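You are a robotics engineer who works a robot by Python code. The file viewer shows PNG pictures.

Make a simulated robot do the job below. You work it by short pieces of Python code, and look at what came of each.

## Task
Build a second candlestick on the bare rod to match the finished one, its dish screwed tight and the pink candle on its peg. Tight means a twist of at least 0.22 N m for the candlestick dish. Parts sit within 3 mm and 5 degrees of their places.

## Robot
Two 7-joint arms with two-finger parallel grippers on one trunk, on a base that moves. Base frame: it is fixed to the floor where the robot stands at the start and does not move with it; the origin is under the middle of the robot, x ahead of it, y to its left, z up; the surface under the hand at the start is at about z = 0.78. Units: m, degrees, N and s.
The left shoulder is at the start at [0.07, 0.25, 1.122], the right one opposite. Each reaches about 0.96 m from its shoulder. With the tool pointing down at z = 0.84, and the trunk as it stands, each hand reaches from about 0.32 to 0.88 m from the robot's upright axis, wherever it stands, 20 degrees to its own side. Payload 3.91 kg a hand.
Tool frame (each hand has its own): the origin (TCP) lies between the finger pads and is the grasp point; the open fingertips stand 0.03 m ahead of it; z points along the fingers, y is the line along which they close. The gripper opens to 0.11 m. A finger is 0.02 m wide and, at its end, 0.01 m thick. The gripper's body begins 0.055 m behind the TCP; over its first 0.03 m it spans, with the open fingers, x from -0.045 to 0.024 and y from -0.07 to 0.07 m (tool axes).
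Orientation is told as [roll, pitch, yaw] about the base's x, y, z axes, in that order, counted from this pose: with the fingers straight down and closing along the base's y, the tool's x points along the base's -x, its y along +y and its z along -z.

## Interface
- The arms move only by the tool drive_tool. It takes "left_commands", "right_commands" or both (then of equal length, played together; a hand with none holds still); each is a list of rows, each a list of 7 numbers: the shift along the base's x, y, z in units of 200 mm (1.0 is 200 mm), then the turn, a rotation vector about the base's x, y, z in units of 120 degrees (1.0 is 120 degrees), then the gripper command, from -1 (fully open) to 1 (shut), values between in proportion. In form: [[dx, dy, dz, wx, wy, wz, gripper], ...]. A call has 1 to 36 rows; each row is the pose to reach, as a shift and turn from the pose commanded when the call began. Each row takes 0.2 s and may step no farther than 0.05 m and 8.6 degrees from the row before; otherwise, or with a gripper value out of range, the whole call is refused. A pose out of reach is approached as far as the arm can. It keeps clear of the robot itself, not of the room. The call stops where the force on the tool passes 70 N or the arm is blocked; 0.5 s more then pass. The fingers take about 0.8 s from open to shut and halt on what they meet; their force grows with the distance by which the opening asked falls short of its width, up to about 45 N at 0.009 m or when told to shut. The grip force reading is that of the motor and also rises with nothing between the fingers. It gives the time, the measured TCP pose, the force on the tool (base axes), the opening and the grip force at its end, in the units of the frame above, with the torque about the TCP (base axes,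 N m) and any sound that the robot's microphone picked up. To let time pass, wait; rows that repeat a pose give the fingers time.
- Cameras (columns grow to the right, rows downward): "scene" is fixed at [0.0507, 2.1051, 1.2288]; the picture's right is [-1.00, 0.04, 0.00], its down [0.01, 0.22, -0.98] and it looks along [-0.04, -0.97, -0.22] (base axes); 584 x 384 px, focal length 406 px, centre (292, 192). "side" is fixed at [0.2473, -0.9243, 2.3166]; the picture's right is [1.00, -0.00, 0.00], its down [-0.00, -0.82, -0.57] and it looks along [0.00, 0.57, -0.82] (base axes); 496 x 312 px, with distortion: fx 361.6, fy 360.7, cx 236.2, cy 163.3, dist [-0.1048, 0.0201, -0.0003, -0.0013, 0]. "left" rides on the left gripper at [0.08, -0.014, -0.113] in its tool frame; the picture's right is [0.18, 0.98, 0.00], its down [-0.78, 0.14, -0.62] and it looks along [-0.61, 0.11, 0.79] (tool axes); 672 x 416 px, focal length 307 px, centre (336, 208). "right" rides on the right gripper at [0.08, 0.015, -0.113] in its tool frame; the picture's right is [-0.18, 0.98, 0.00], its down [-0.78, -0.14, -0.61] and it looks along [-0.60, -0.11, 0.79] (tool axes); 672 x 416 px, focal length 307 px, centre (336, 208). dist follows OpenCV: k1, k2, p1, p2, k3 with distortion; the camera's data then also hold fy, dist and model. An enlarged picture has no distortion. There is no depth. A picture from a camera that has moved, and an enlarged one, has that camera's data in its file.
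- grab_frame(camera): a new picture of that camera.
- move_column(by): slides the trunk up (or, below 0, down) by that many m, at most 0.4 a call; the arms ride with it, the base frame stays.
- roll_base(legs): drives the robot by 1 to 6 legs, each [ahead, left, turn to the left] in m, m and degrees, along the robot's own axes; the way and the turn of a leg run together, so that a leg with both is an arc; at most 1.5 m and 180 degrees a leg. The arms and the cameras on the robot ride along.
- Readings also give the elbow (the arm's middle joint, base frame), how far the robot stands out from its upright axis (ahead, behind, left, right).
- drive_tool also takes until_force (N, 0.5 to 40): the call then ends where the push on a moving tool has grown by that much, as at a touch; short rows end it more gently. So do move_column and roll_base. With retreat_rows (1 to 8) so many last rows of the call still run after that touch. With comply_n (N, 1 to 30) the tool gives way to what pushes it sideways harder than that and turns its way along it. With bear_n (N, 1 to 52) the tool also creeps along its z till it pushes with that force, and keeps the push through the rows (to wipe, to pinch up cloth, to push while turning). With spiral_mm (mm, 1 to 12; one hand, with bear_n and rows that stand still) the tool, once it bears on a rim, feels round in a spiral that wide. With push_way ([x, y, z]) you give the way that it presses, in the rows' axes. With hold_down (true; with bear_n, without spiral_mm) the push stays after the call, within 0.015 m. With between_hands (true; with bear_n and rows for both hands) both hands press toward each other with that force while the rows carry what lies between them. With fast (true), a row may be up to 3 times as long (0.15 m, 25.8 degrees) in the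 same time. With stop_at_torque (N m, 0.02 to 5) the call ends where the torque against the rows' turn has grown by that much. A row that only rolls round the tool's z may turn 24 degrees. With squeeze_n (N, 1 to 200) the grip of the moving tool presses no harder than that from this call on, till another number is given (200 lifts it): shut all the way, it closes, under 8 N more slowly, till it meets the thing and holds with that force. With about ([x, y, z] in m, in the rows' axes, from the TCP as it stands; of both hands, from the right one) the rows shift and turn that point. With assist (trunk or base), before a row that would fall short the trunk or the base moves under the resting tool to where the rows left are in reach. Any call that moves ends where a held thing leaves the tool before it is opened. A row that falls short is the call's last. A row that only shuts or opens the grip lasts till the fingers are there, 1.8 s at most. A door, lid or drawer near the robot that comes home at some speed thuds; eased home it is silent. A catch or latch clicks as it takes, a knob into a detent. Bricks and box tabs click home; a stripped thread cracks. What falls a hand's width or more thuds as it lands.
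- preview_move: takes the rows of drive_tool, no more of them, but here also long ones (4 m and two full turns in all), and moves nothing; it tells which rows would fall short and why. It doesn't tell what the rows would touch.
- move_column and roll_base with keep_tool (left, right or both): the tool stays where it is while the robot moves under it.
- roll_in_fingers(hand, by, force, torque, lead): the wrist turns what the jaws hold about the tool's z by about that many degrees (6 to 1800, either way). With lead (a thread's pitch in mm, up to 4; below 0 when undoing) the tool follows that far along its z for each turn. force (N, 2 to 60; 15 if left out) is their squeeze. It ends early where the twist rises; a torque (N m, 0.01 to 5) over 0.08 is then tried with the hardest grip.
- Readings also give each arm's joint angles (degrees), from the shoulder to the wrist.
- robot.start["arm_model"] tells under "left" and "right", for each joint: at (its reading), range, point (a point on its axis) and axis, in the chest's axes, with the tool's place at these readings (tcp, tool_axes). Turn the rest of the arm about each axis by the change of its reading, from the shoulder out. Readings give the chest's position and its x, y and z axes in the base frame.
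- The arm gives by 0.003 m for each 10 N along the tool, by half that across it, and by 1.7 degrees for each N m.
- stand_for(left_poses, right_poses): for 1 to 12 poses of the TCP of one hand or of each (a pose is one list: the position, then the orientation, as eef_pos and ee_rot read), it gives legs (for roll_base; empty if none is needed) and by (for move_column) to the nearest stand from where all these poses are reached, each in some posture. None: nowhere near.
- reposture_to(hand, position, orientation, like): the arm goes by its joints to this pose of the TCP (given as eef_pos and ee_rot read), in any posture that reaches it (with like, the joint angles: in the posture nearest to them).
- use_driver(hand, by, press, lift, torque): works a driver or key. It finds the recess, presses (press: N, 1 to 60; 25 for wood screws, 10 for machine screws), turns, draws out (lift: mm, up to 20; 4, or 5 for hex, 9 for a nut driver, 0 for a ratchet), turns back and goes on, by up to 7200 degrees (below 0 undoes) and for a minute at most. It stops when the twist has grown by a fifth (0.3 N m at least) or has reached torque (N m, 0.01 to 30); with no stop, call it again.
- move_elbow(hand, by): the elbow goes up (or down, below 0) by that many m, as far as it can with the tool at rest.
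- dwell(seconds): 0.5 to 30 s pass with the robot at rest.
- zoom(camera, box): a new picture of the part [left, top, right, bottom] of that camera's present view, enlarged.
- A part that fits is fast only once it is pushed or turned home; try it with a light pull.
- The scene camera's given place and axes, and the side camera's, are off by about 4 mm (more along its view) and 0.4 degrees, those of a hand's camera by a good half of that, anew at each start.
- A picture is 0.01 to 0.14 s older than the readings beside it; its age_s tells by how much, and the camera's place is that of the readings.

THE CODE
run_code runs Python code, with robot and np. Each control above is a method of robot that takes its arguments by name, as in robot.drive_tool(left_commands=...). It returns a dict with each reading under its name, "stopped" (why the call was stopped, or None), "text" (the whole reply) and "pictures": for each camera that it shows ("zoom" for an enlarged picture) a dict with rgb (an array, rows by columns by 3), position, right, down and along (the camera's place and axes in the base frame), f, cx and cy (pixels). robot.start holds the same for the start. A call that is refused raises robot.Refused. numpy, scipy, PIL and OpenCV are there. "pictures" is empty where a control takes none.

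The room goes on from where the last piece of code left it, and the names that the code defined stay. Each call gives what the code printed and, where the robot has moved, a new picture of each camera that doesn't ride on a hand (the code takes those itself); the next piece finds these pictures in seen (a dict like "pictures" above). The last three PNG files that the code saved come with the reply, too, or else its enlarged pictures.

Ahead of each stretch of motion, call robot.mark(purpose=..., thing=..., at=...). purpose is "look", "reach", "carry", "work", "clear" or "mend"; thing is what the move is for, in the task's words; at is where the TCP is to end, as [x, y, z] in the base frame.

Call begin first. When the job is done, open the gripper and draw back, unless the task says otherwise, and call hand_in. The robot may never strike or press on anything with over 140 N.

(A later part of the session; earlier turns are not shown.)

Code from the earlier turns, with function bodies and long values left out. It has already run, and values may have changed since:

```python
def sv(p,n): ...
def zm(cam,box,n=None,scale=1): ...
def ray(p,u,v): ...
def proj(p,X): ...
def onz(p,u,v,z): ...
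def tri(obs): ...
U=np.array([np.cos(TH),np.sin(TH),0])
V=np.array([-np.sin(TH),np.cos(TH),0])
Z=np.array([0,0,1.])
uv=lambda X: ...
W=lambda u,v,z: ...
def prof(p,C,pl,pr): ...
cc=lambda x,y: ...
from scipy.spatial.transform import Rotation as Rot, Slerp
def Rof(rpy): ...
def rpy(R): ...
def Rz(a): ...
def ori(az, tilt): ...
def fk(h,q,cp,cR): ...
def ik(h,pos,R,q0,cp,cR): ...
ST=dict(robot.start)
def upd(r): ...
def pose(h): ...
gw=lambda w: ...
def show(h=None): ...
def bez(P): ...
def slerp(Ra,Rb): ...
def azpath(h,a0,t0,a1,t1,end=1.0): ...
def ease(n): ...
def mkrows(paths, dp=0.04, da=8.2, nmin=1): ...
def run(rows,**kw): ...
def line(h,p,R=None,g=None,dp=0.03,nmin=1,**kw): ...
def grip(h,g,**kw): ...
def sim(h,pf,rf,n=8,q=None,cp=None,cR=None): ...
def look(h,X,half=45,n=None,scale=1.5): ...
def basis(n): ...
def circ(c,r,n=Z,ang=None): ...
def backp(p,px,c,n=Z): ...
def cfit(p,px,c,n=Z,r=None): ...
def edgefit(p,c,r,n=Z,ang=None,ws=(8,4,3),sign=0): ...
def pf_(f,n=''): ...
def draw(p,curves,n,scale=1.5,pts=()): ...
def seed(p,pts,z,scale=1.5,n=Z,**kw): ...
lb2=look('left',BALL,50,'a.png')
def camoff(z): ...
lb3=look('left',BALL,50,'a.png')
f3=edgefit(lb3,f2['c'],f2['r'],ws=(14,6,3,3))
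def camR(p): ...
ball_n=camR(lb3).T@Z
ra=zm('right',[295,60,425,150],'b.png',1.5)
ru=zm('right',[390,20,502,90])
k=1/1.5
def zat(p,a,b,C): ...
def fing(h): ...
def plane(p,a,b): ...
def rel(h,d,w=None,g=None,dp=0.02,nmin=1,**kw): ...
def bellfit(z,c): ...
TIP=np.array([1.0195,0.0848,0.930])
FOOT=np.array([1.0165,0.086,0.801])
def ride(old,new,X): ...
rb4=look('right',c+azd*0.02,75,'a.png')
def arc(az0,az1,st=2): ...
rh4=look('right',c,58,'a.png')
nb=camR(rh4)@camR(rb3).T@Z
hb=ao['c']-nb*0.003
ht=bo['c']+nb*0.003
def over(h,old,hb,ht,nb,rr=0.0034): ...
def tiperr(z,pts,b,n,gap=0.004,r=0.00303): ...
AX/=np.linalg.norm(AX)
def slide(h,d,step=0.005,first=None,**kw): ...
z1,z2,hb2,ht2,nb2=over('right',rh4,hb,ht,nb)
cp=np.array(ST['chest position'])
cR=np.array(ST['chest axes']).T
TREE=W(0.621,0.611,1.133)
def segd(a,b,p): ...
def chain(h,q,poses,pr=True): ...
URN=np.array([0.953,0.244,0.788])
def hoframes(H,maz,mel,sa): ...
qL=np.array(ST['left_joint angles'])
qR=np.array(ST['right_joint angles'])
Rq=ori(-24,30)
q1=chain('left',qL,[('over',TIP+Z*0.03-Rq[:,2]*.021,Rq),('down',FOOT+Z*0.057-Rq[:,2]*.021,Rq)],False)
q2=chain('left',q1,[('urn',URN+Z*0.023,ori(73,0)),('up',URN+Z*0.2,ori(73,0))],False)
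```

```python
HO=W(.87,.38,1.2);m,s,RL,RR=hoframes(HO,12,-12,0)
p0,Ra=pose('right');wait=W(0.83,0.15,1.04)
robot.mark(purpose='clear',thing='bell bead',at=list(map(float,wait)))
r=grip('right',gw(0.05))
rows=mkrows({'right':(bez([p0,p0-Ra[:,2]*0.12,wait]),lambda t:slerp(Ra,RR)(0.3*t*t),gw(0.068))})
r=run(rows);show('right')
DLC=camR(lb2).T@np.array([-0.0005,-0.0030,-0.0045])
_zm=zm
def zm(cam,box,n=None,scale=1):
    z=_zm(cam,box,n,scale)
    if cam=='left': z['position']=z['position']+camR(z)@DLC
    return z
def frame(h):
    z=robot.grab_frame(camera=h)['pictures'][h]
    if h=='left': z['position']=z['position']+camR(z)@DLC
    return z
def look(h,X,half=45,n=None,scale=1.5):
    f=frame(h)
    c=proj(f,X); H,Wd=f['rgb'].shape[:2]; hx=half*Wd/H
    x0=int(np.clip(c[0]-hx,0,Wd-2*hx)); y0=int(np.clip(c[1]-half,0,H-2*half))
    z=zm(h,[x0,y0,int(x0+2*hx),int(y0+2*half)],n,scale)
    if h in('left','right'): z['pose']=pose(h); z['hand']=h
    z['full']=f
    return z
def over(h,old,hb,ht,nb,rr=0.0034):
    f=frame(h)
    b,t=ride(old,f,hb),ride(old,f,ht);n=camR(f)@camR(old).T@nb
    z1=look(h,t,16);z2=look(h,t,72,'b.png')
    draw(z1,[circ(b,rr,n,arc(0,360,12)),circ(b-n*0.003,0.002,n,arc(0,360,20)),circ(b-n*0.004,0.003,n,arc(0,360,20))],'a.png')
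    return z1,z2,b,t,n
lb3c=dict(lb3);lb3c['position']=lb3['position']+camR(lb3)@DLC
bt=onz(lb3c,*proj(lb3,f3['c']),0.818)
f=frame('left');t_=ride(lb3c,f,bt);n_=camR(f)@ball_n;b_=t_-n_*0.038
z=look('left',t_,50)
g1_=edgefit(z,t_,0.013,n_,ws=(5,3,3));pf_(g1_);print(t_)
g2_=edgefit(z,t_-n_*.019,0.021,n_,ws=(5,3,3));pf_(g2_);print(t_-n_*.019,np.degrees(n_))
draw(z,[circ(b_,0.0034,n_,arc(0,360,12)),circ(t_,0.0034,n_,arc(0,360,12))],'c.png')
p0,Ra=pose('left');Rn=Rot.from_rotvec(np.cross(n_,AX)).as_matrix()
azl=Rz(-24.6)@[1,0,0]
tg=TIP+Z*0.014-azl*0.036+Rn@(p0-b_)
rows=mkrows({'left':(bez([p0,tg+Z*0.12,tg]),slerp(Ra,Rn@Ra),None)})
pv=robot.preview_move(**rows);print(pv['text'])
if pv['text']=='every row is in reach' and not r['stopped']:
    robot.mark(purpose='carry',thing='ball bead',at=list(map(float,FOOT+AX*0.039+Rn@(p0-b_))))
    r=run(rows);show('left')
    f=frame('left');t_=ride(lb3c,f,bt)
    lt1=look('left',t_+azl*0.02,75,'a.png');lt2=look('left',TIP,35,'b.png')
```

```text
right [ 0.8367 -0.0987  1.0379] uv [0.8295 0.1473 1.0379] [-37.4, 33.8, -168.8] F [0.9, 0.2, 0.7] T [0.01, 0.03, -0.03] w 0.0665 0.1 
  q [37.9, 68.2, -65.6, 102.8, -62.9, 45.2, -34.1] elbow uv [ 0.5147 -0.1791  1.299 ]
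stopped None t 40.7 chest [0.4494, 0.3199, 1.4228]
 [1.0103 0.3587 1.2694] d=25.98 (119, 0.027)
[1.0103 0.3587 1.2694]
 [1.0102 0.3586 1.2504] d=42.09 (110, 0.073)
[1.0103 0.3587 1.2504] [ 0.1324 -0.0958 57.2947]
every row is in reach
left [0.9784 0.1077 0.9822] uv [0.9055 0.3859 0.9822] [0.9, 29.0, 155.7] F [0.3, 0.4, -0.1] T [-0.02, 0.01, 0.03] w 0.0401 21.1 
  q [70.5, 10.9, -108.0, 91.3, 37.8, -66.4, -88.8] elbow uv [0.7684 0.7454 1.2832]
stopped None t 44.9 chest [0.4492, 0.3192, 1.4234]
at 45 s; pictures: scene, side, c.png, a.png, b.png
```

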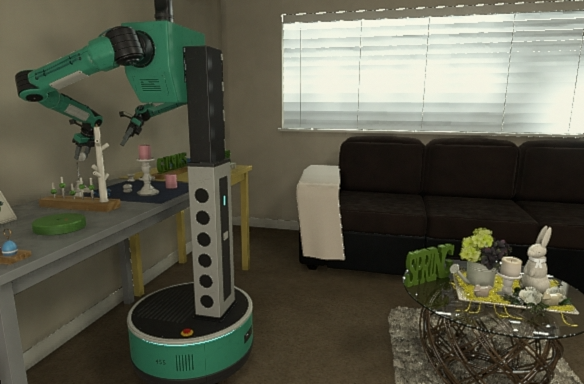

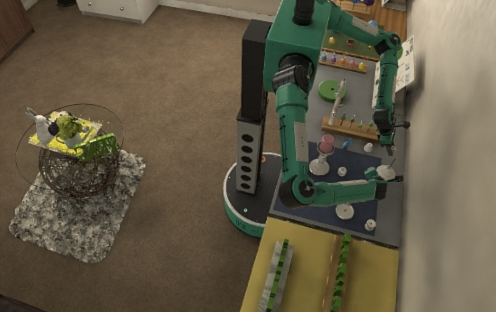

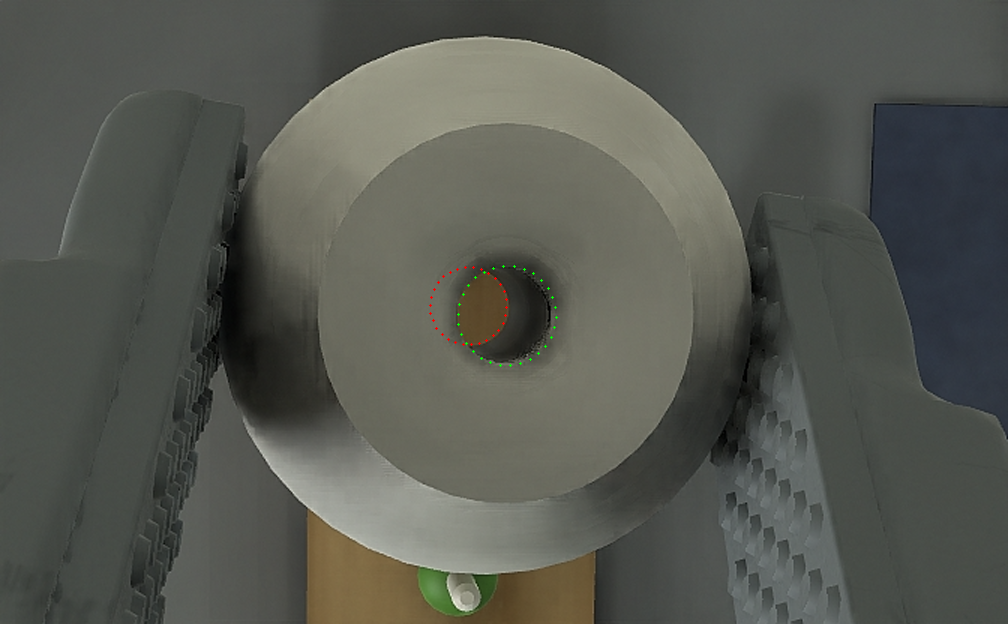

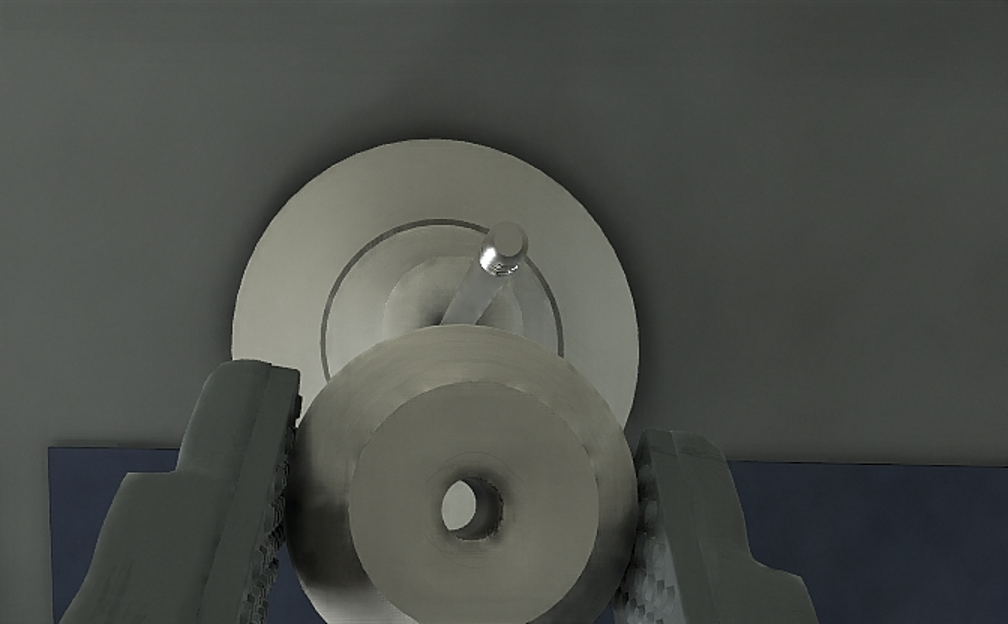

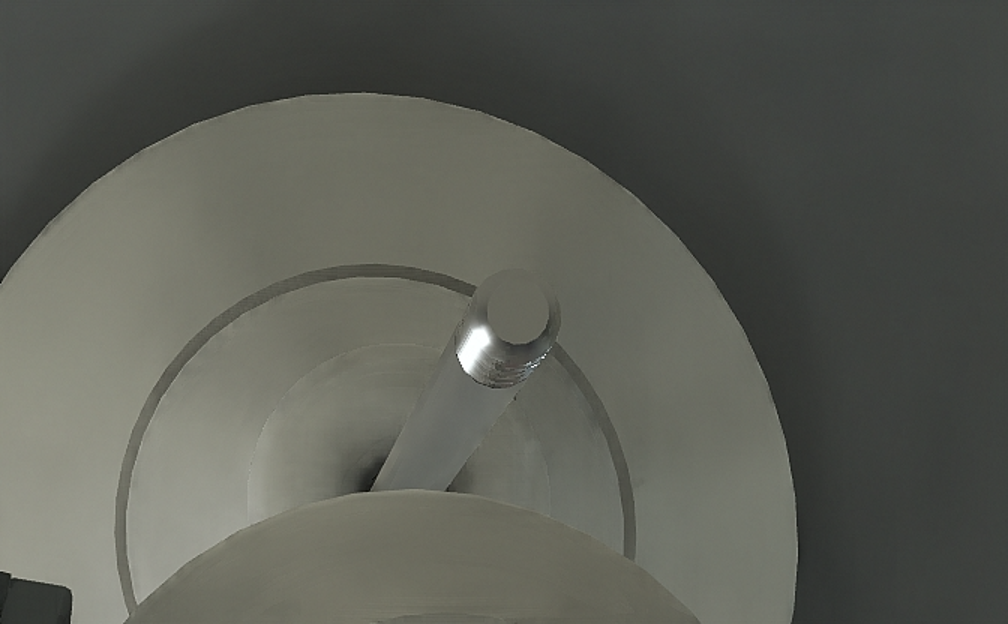

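```python
AL=-24.6
ftl=seed(lt2,[(115,530),(636,530),(375,264)],0.801,ang=arc(AL-90,AL+95),ws=(3,3));ftl=edgefit(lt2,ftl['c'],ftl['r'],AX,arc(AL-90,AL+95),ws=(3,3));pf_(ftl,'foot top')
fol=seed(lt1,[(232,345),(639,345),(434,139)],0.786,ang=arc(AL-100,AL+95));fol=edgefit(lt1,fol['c'],fol['r'],AX,arc(AL-100,AL+95),ws=(3,3));pf_(fol,'foot out')
tpl=seed(lt2,[(486,312),(549,312),(517,344),(517,279)],0.930,ws=(3,2,2));pf_(tpl,'tip')
d=tpl['c']-ftl['c'];n_=camR(lt2)@ball_n;t_=ride(lb3c,lt2,bt);b_=t_-n_*0.038
print('axis',np.degrees(d/np.linalg.norm(d)),'ball',np.degrees(n_),b_)
d=tpl['c']+AX*0.004-b_
p0,Ra=pose('left')
r=run(mkrows({'left':(bez([p0,p0+d*[.8,.8,0],p0+d]),slerp(Ra,Ra),None)},dp=0.015));show('left')
z1,z2,hb2,ht2,nb2=over('left',lt2,b_,t_,n_);print(hb2)
fo2=edgefit(z2,fol['c'],fol['r'],AX,np.r_[arc(AL-30,AL+50),arc(AL+150,AL+210)],ws=(8,3,3));pf_(fo2);print('by foot',(tpl['c']+fo2['c']-fol['c']-hb2)*1000)
sc=look('scene',TIP,32,'c.png',2)
```

```text
foot top [1.0155 0.0855 0.801 ] d=58.34 (81, 0.025)
foot out [1.015  0.0857 0.786 ] d=102.28 (98, 0.049)
tip [1.0193 0.0841 0.93  ] d=4.06 (77, 0.019)
axis [ 1.6975 -0.6171 57.2673] ball [ 1.3209 -0.1797 57.2838] [0.9875 0.103  0.9444]
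left [1.0104 0.0861 0.9719] uv [0.9424 0.3745 0.9719] [0.9, 29.0, 155.7] F [0.7, 0.0, 0.4] T [0.03, -0.01, 0.04] w 0.0401 21.5 
  q [70.1, 8.2, -107.3, 82.9, 40.2, -62.4, -93.5] elbow uv [0.7767 0.727  1.2834]
stopped None t 46.2 chest [0.4493, 0.319, 1.4234]
[1.0197 0.0808 0.9344]
 [1.0146 0.0842 0.786 ] d=102.41 (70, 0.051)
by foot [-0.6776  1.7881 -4.373 ]
at 46 s; pictures: scene, side, b.png, a.png, c.png
```

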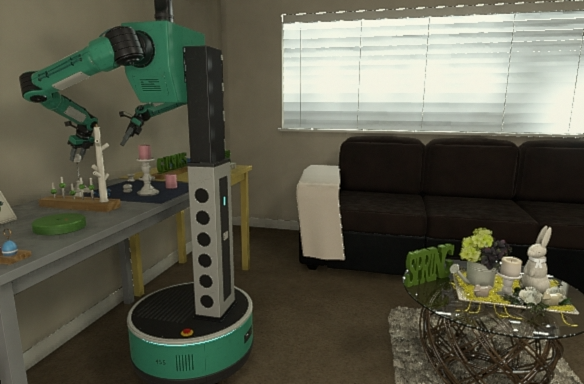

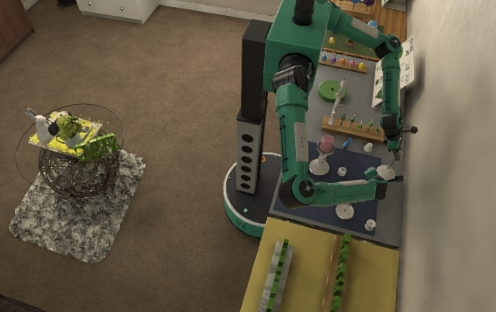

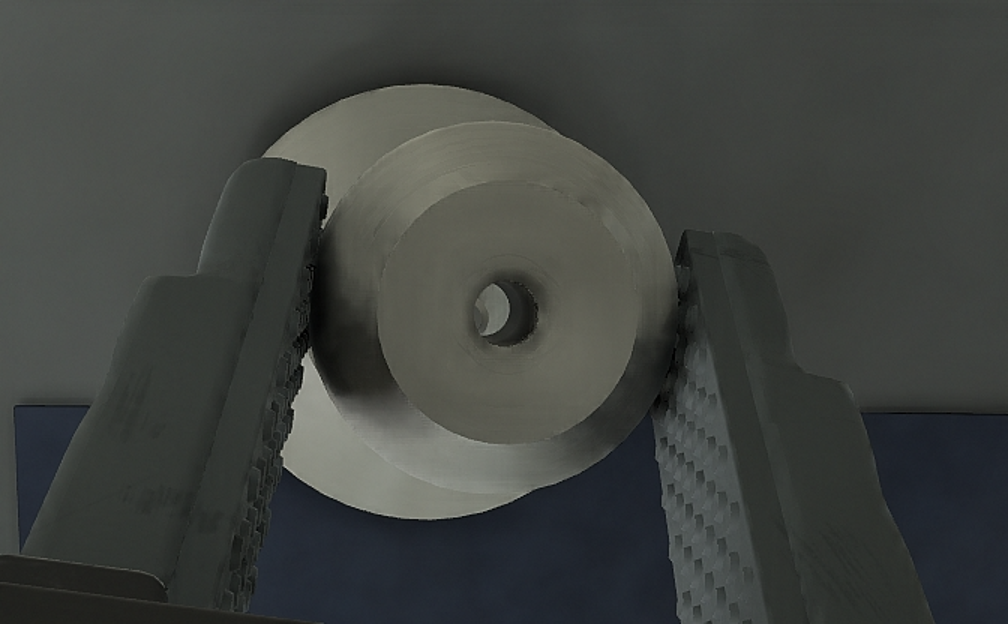

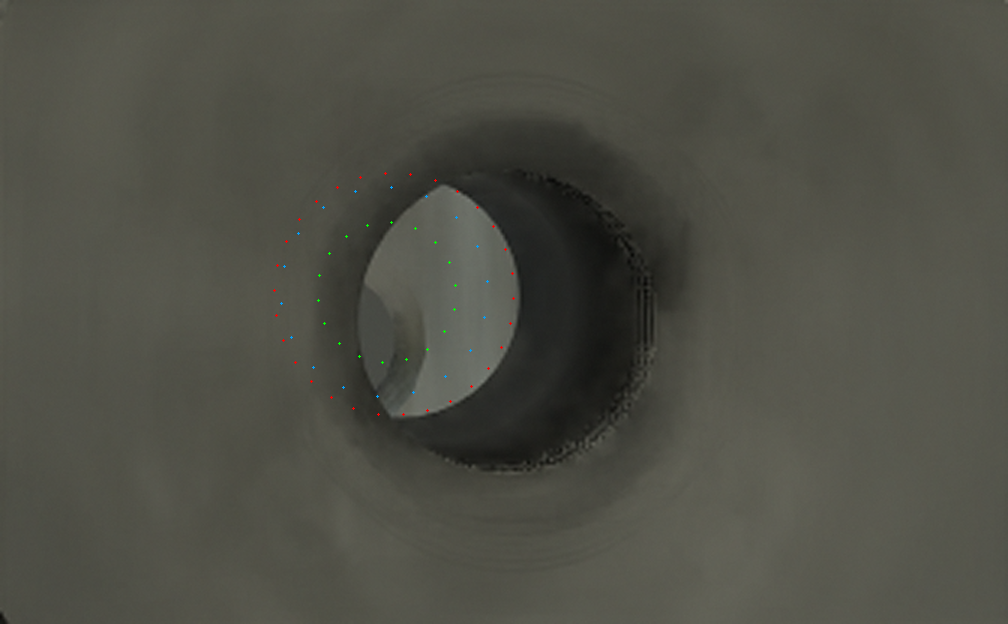

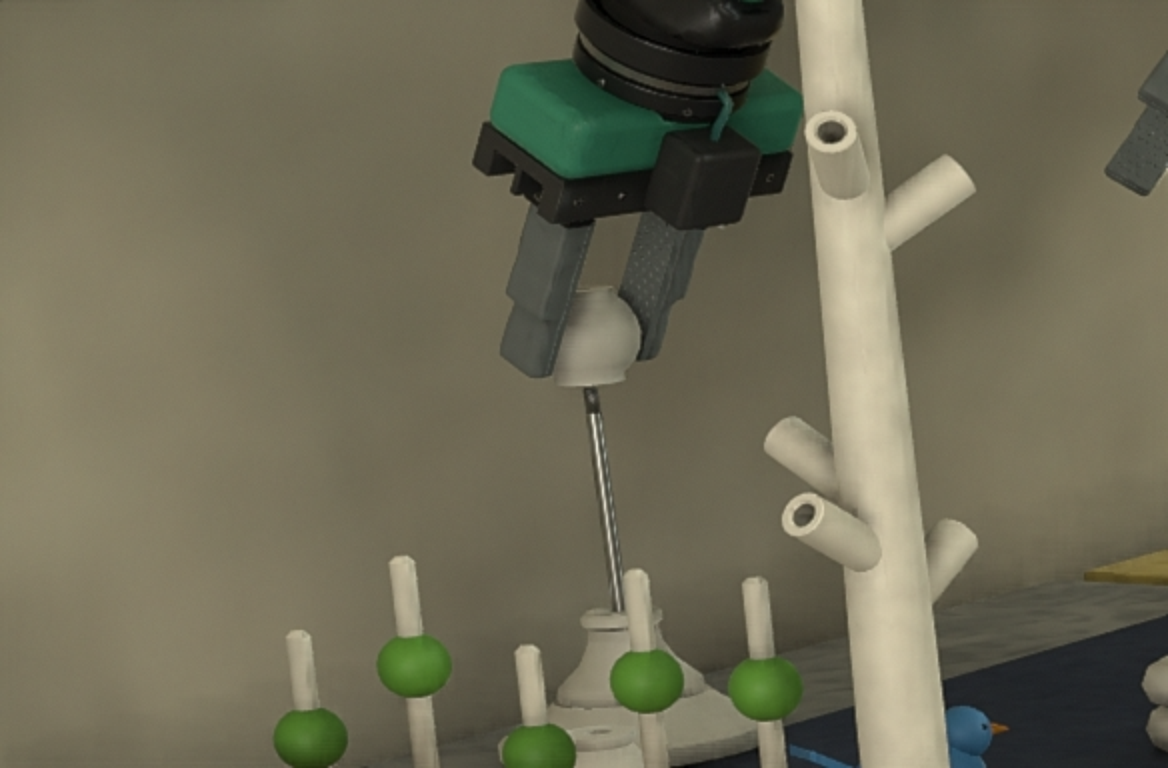

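```python
e=tiperr(z1,[(365,283),(384,305),(394,340),(390,370),(378,392)],hb2,nb2,0.0044,0.00202);print('err mm',e*1000)
AXL=tpl['c']-ftl['c'];AXL/=np.linalg.norm(AXL)
w=np.cross(n_,AXL);p0,Ra=pose('left')
r=rel('left',e+np.cross(w,p0-hb2)-AX*0.0015,w);show('left')
z1,z2,hb2,ht2,nb2=over('left',lt2,b_,t_,n_);print(hb2,np.degrees(nb2))
```

```text
err mm [-0.9651  2.0219  0.0271]
left [1.01   0.0883 0.9724] uv [0.9414 0.3765 0.9724] [0.6, 28.2, 155.5] F [-0.3, -0.2, 0.0] T [0.02, -0.02, -0.01] w 0.0401 21.7 
  q [70.2, 8.2, -107.3, 82.8, 41.1, -62.7, -94.0] elbow uv [0.7767 0.727  1.2834]
stopped None t 46.7 chest [0.4493, 0.3193, 1.4234]
[1.0177 0.0845 0.9337] [ 1.9424 -0.7297 57.2656]
at 47 s; pictures: scene, side, b.png, a.png
```

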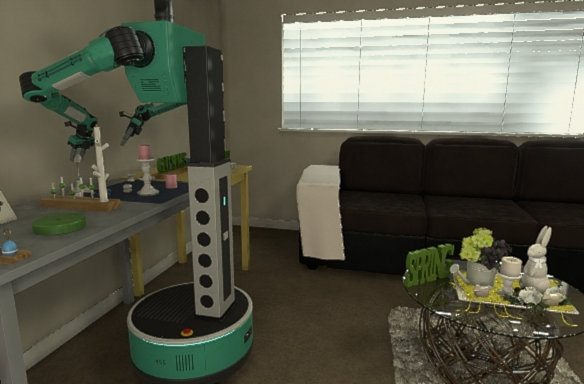

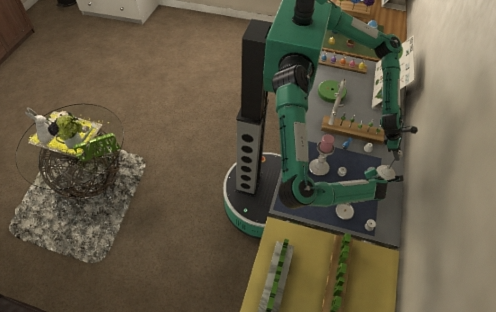

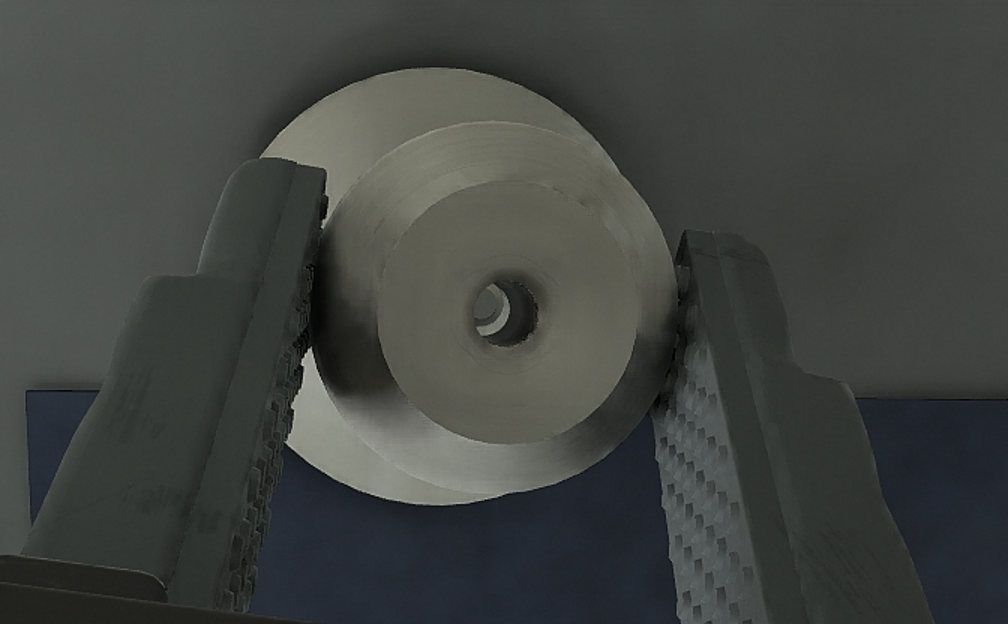

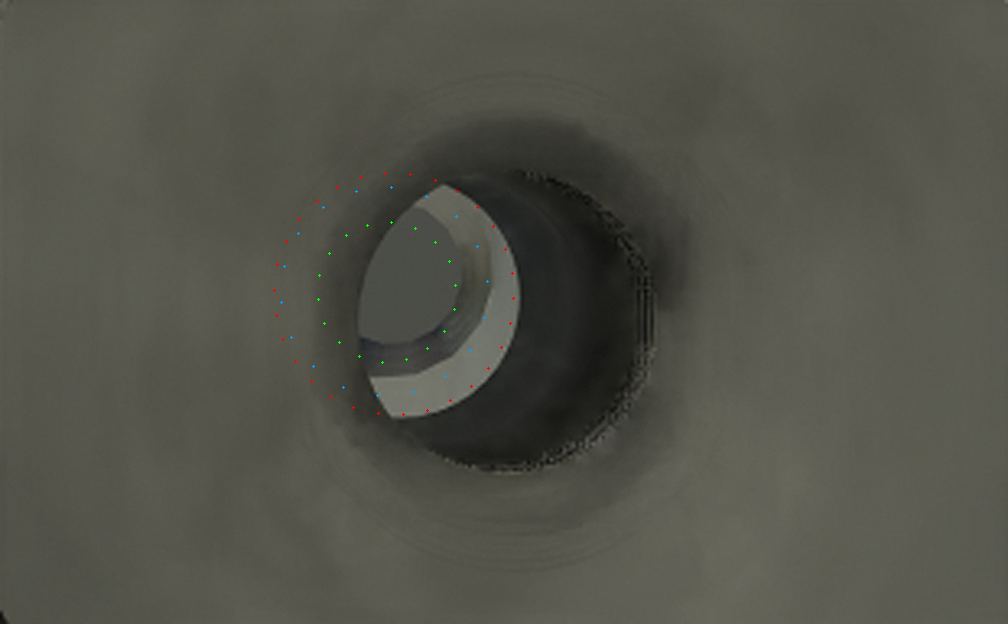

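```python
AXm=(AX+AXL)/2
r=slide('left',-AXm*0.097,first=U*0.0005,until_force=4);show('left')
z1,z2,hb2,ht2,nb2=over('left',lt2,b_,t_,n_);print(hb2,np.degrees(nb2))
sv(z2['full'],'a.png')
sc=look('scene',TIP-[0,0,.03],32,'c.png',2)
```

```text
left [1.0054 0.089  0.8767] uv [0.9368 0.3758 0.8767] [0.5, 28.3, 155.5] F [4.0, 0.2, 1.7] T [-0.01, -0.08, 0.06] w 0.0401 22.1 
  q [62.3, 4.3, -110.7, 70.6, 35.6, -54.7, -93.1] elbow uv [0.7505 0.7007 1.2306]
stopped stopped in row 20 (left hand): the force on the tool changed by as much as was asked; the commanded pose now lies on the row's line, as far along as the tool got t 51.4 chest [0.4495, 0.3184, 1.4237]
[1.0168 0.0837 0.8401] [ 1.7627 -0.6681 57.2753]
at 51 s; pictures: scene, side, b.png, a.png, c.png
```

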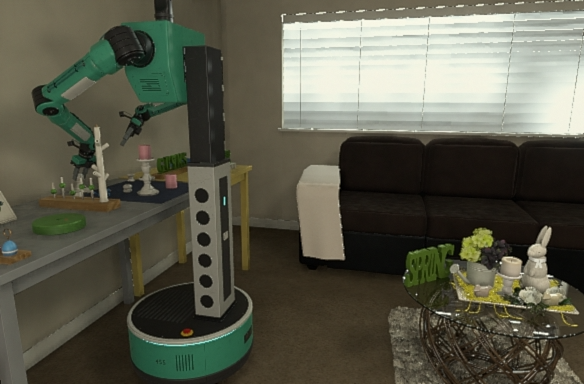

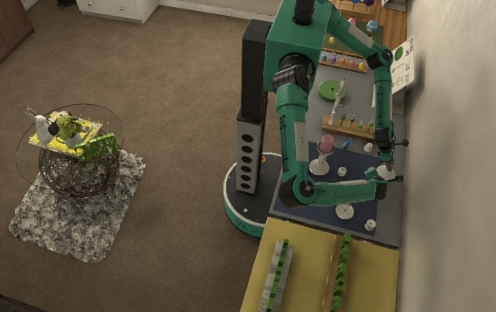

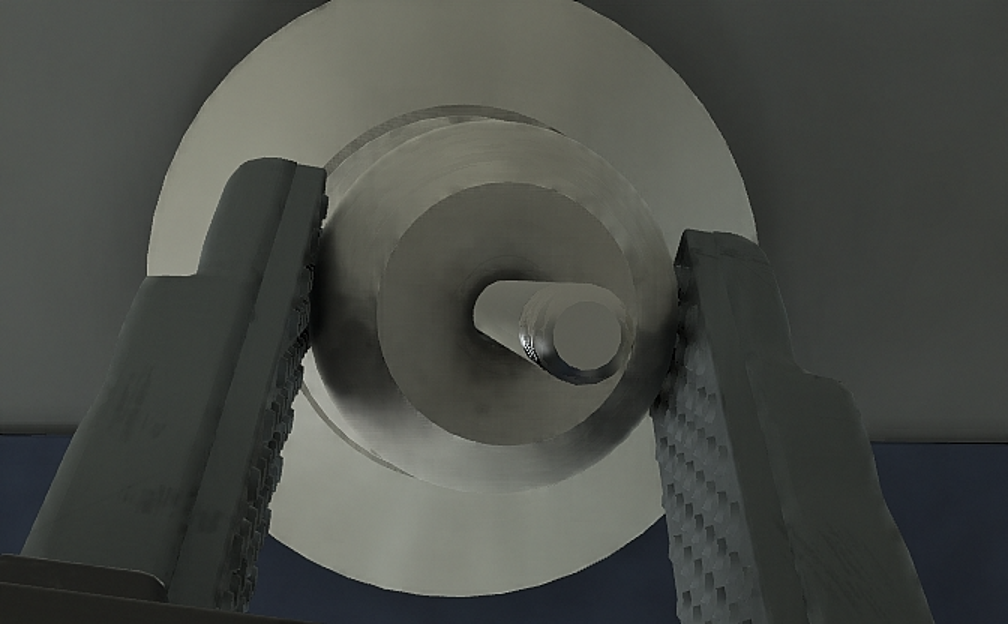

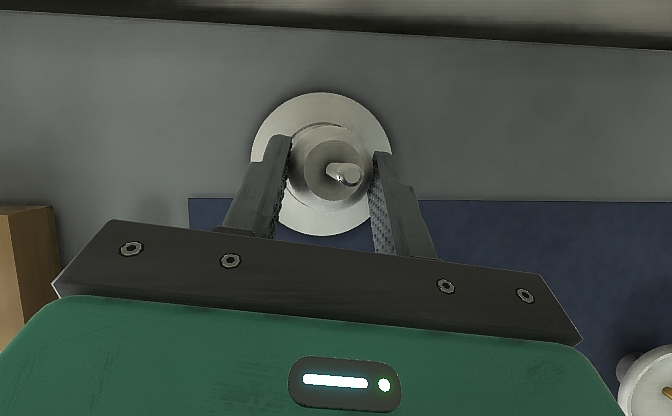

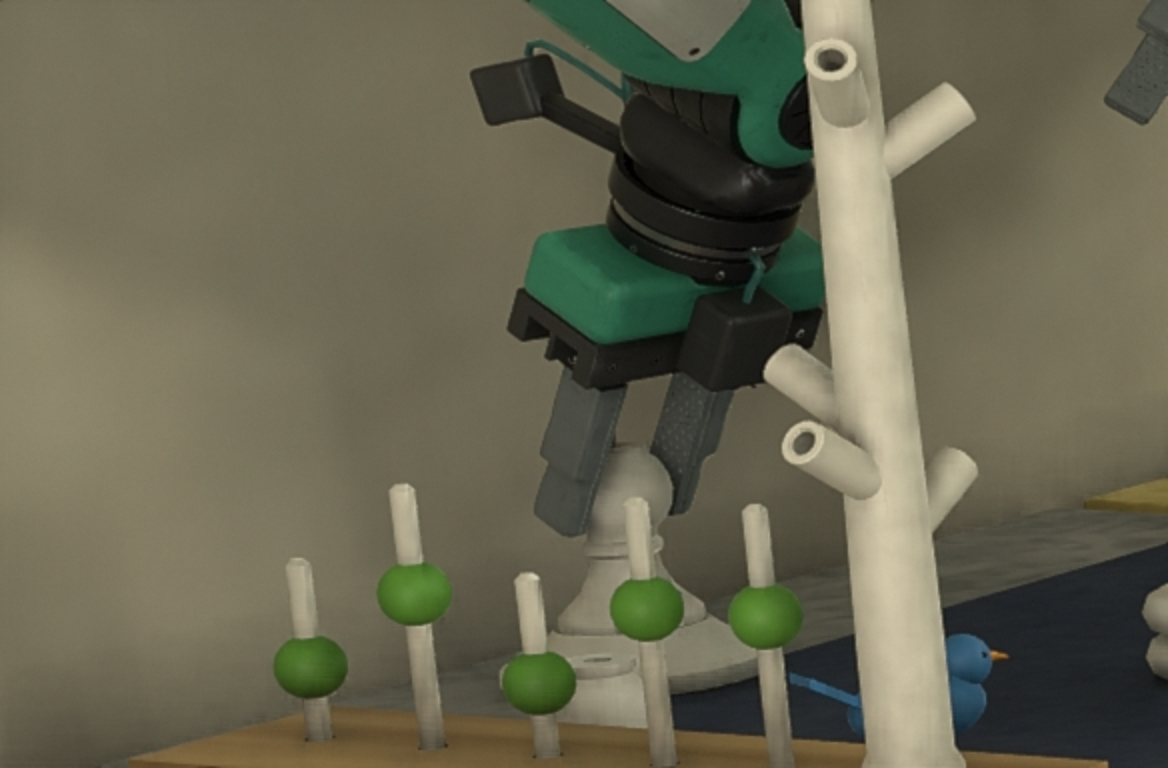

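```python
sv(ru,'c.png')
print(proj(ru,[0.953,0.244,0.822]))
p0,Ra=pose('left')
URN=np.array([0.953,0.244,0.788]);pre=URN+Z*(0.023+0.065)
back=p0-Ra[:,2]*0.16
robot.mark(purpose='clear',thing='ball bead',at=list(map(float,p0-Ra[:,2]*0.08)))
r=grip('left',gw(0.062))
p0,Ra=pose('left')
pf=bez([p0,p0-Ra[:,2]*0.09,back,pre+Z*0.13,pre]);rf=lambda t:slerp(Ra,ori(30,0))(np.clip((t-0.2)/0.7,0,1))
for t in np.linspace(0,1,11):
    p,R=pf(t),rf(t);pts=np.array([p+R@[x,y,z] for x in(-.01,.01) for y in(-.045,-.031,.031,.045) for z in np.linspace(-.055,.03,9)])
    dd=np.linalg.norm(np.c_[pts[:,:2]-TIP[:2],np.maximum(0,pts[:,2]-0.93)],axis=1).min()
    print(round(t,1),uv(p),round(dd,3),round(np.linalg.norm(pts-[1.017,0.084,0.859],axis=1).min()-0.021,3))
```

```text
[349.8419 239.2367]
0.0 [0.9365 0.3756 0.8781] 0.029 0.011
0.1 [0.9202 0.3785 0.9084] 0.03 0.021
0.2 [0.9052 0.3836 0.9353] 0.038 0.044
0.3 [0.8914 0.3925 0.9573] 0.042 0.065
0.4 [0.8791 0.4058 0.9733] 0.053 0.081
0.5 [0.8683 0.4233 0.9821] 0.061 0.092
0.6 [0.8592 0.444  0.9824] 0.073 0.098
0.7 [0.8518 0.4661 0.9731] 0.088 0.102
0.8 [0.8464 0.4869 0.9531] 0.107 0.104
0.9 [0.843  0.5026 0.9211] 0.121 0.104
1.0 [0.8418 0.509  0.876 ] 0.127 0.105
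at 52 s; pictures: scene, side, c.png
```

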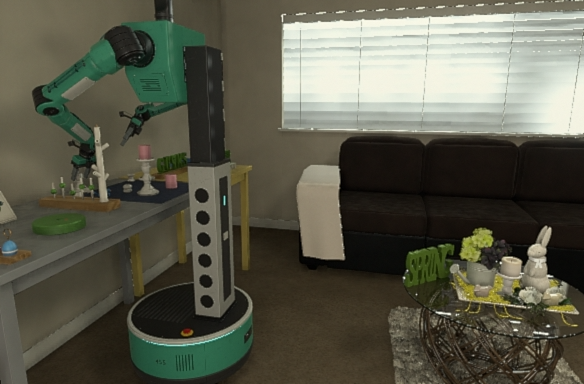

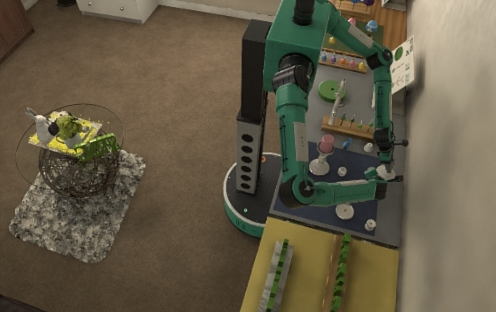

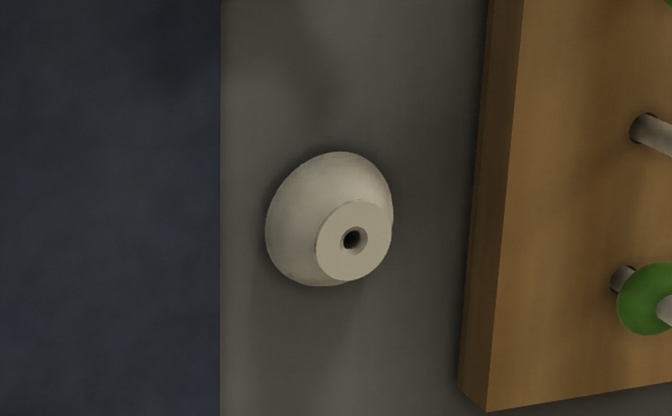

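```python
robot.mark(purpose='reach',thing='urn bead',at=list(map(float,URN+Z*0.023)))
r=run(mkrows({'left':(pf,rf,None)},dp=0.03));show('left')
lu1=look('left',URN+Z*0.01,55,'a.png');sv(lu1['full'],'b.png');camoff(lu1)
sd=look('side',URN+Z*0.04,26,'c.png',2)
```

```text
left [0.9544 0.2445 0.8748] uv [0.843  0.5099 0.8748] [0.4, -0.1, -150.1] F [-0.3, -0.1, 0.5] T [0.01, 0.01, -0.01] w 0.0619 0.0 
  q [54.6, 23.5, -95.7, 86.0, 57.0, -69.2, -63.2] elbow uv [0.705  0.8297 1.2045]
stopped None t 55.3 chest [0.4485, 0.3178, 1.4236]
cam in tool [ 0.0799 -0.0101 -0.1088] [0.1781 0.984  0.0024] [-0.6058  0.1077  0.7883]
at 55 s; pictures: scene, side, a.png, b.png, c.png
```

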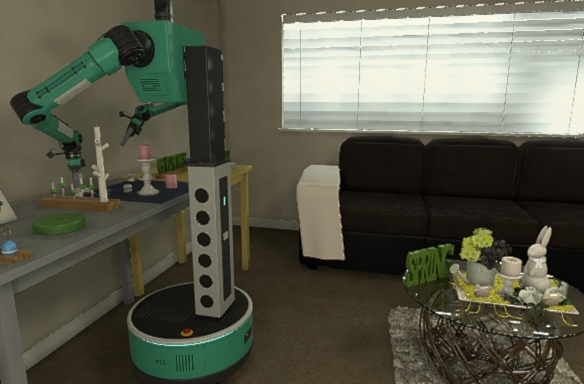

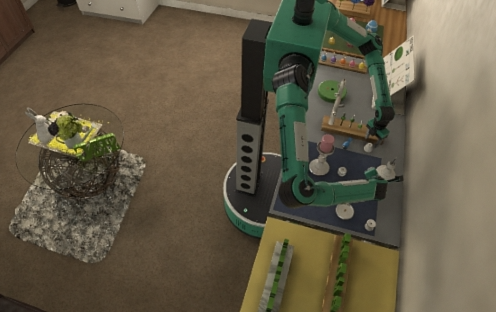

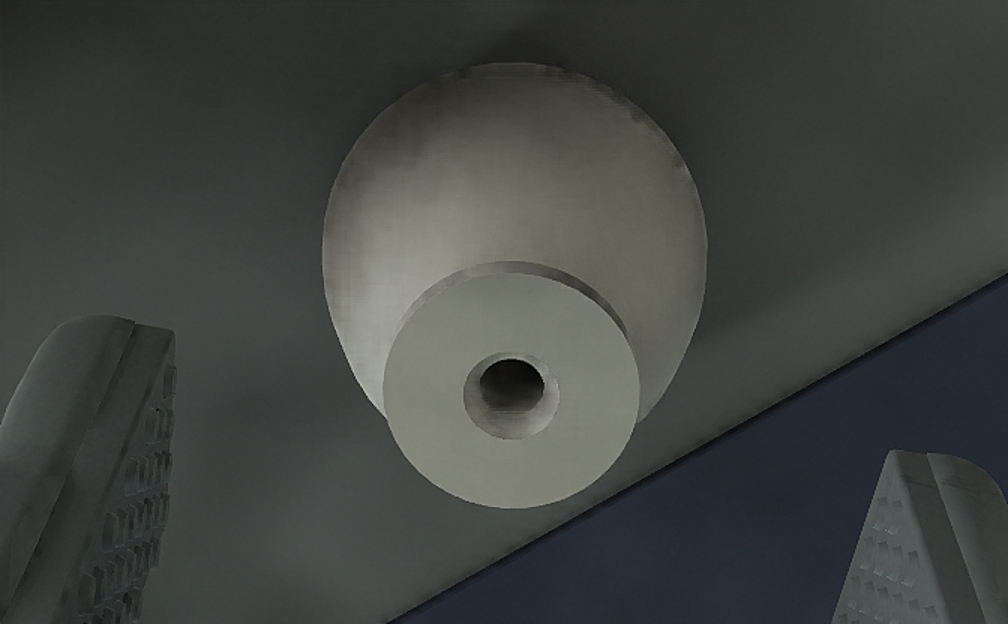

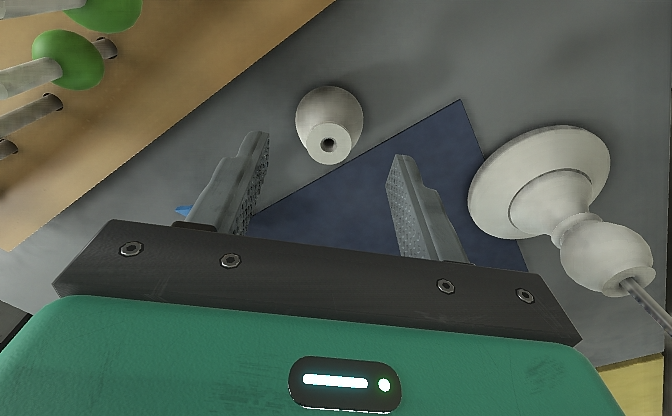

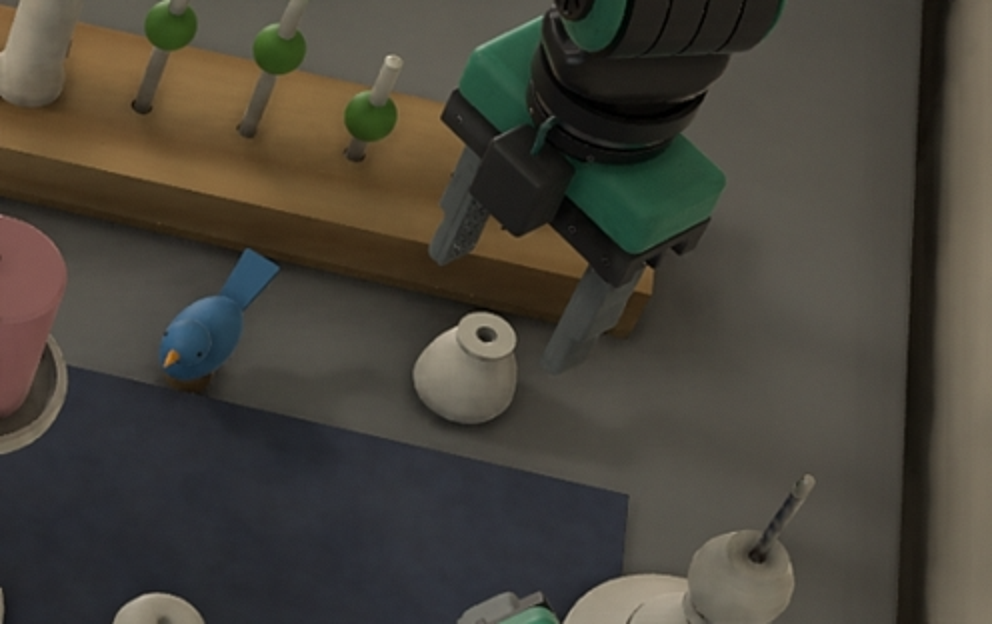

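```python
p,R=pose('left')
for z_ in(0.819,0.822):
    ut=seed(lu1,[(383,392),(639,392),(511,272),(513,508)],z_,ws=(4,3));pf_(ut,'top')
ur=seed(ru,[(315,248),(391,232),(358,201),(349,281)],0.822,1,ws=(3,3));pf_(ur)
print(tri([(f['p'],*proj(f['p'],f['c'])) for f in (ut,ur)]))
pf_(seed(lu1,[(463,395),(559,395),(511,439),(511,352)],0.822,ws=(3,2)),'csk')
for z_ in(0.786,0.789,0.792): pf_(seed(lu1,[(335,190),(697,185),(515,62)],z_,ang=arc(-30,90)),'ring')
print('rack',uv(onz(lu1['full'],300,28,0.778)),uv(onz(lu1['full'],100,182,0.778)),uv(onz(lu1['full'],300,28,0.81)),uv(onz(lu1['full'],100,182,0.81)))
print('mat corner',tri([(lu1['full'],461,99),(ra,965*k,241*k),(lt1,49*k,447*k),(rb4,270*k,116*k)]))
lz=zm('left',[460,115,672,340],'a.png',2)
ff=edgefit(lz,ftl['c'],ftl['r'],AX,arc(0,170),ws=(3,2,2));pf_(ff)
tips=backp(lu1,np.array([(175,329),(889,451)])*k,p+R[:,2]*0.03,R[:,2]);print((tips-p)@R)
```

```text
top [0.9534 0.2436 0.819 ] d=26.54 (117, 0.034)
top [0.9546 0.2445 0.822 ] d=26.05 (117, 0.034)
 [0.9544 0.245  0.822 ] d=26.16 (104, 0.065)
(array([0.9545, 0.2448, 0.8221]), [np.float64(0.3), np.float64(0.3)])
csk [0.9546 0.2445 0.822 ] d=9.77 (109, 0.038)
ring [0.9542 0.2443 0.786 ] d=45.22 (56, 0.036)
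ring [0.9552 0.245  0.789 ] d=44.54 (56, 0.036)
ring [0.9562 0.2458 0.792 ] d=43.85 (56, 0.036)
rack [0.8579 0.5631 0.778 ] [0.6603 0.5647 0.778 ] [0.8629 0.5651 0.81  ] [0.6961 0.5664 0.81  ]
mat corner (array([1.0189, 0.1858, 0.7794]), [np.float64(0.9), np.float64(1.0), np.float64(0.5), np.float64(2.0)])
 [1.0155 0.0823 0.801 ] d=58.52 (46, 0.063)
[[ 0.0126 -0.0308  0.03  ]
 [ 0.0123  0.0323  0.03  ]]
at 55 s; pictures: a.png
```

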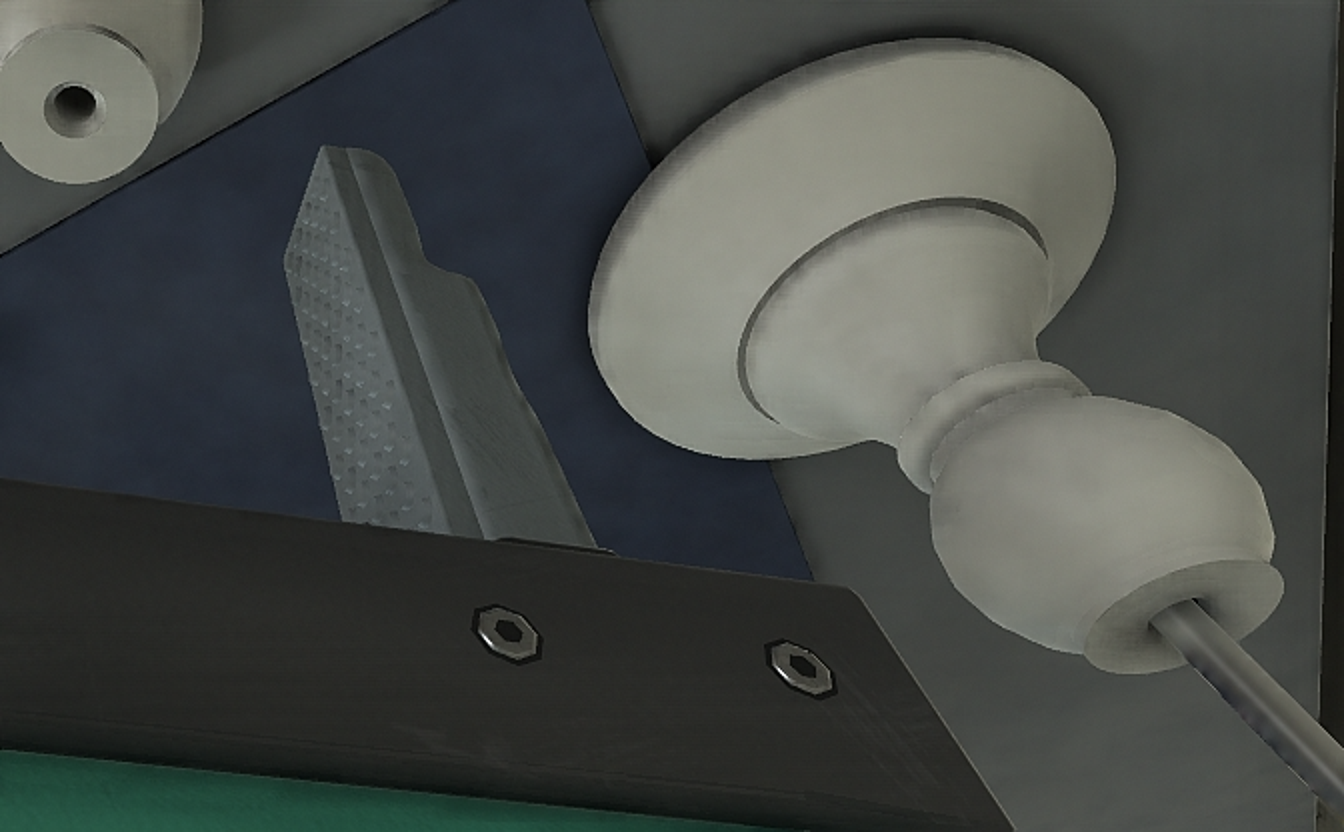

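```python
d=R@np.array([-0.0013,-0.0005,0])+Z*(0.8108-0.8753)
r=rel('left',d,dp=0.012,until_force=5);show('left')
lu2=look('left',URN+Z*0.015,70,'a.png');camoff(lu2)
u2=edgefit(lu2,ut['c'],ut['r'],ws=(14,6,3,3));pf_(u2)
p,R=pose('left');off=(u2['c']-p)@R;print(off)
if abs(off[1])<0.004 and p[2]<0.814:
    r=grip('left',1,squeeze_n=25);show('left')
    lu3=look('left',URN+Z*0.015,70,'b.png');camoff(lu3)
    u3=edgefit(lu3,ride(lu2,lu3,u2['c']),u2['r'],ws=(14,6,3,3));pf_(u3);print(ride(lu2,lu3,u2['c']))
sd=look('side',URN+Z*0.04,26,'c.png',2)
```

```text
left [0.952  0.2448 0.8119] uv [0.8406 0.5095 0.8119] [0.4, 0.0, -150.1] F [-0.6, 0.8, -0.5] T [0.06, 0.0, 0.01] w 0.0619 0.0 
  q [50.0, 20.0, -96.8, 76.5, 54.8, -63.4, -66.2] elbow uv [0.6952 0.8071 1.1768]
stopped None t 58.2 chest [0.4484, 0.3177, 1.4236]
cam in tool [ 0.0783 -0.0117 -0.1065] [0.1788 0.9839 0.0026] [-0.6057  0.108   0.7884]
 [0.9544 0.2458 0.822 ] d=25.72 (117, 0.029)
[ 0.0026  0.0004 -0.0101]
left [0.9503 0.2443 0.811 ] uv [0.8391 0.5085 0.811 ] [0.2, 0.4, -150.1] F [-0.6, 0.9, 0.2] T [-0.01, 0.0, -0.01] w 0.0428 22.1 
  q [50.1, 19.8, -96.8, 76.5, 54.4, -63.8, -65.8] elbow uv [0.6957 0.8044 1.1744]
stopped None t 59.7 chest [0.4484, 0.3178, 1.4236]
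cam in tool [ 0.0803 -0.0106 -0.1091] [0.1765 0.9843 0.0016] [-0.6071  0.1077  0.7873]
 [0.9551 0.2465 0.8238] d=25.59 (112, 0.042)
[0.9547 0.2453 0.8238]
at 60 s; pictures: scene, side, a.png, b.png, c.png
```

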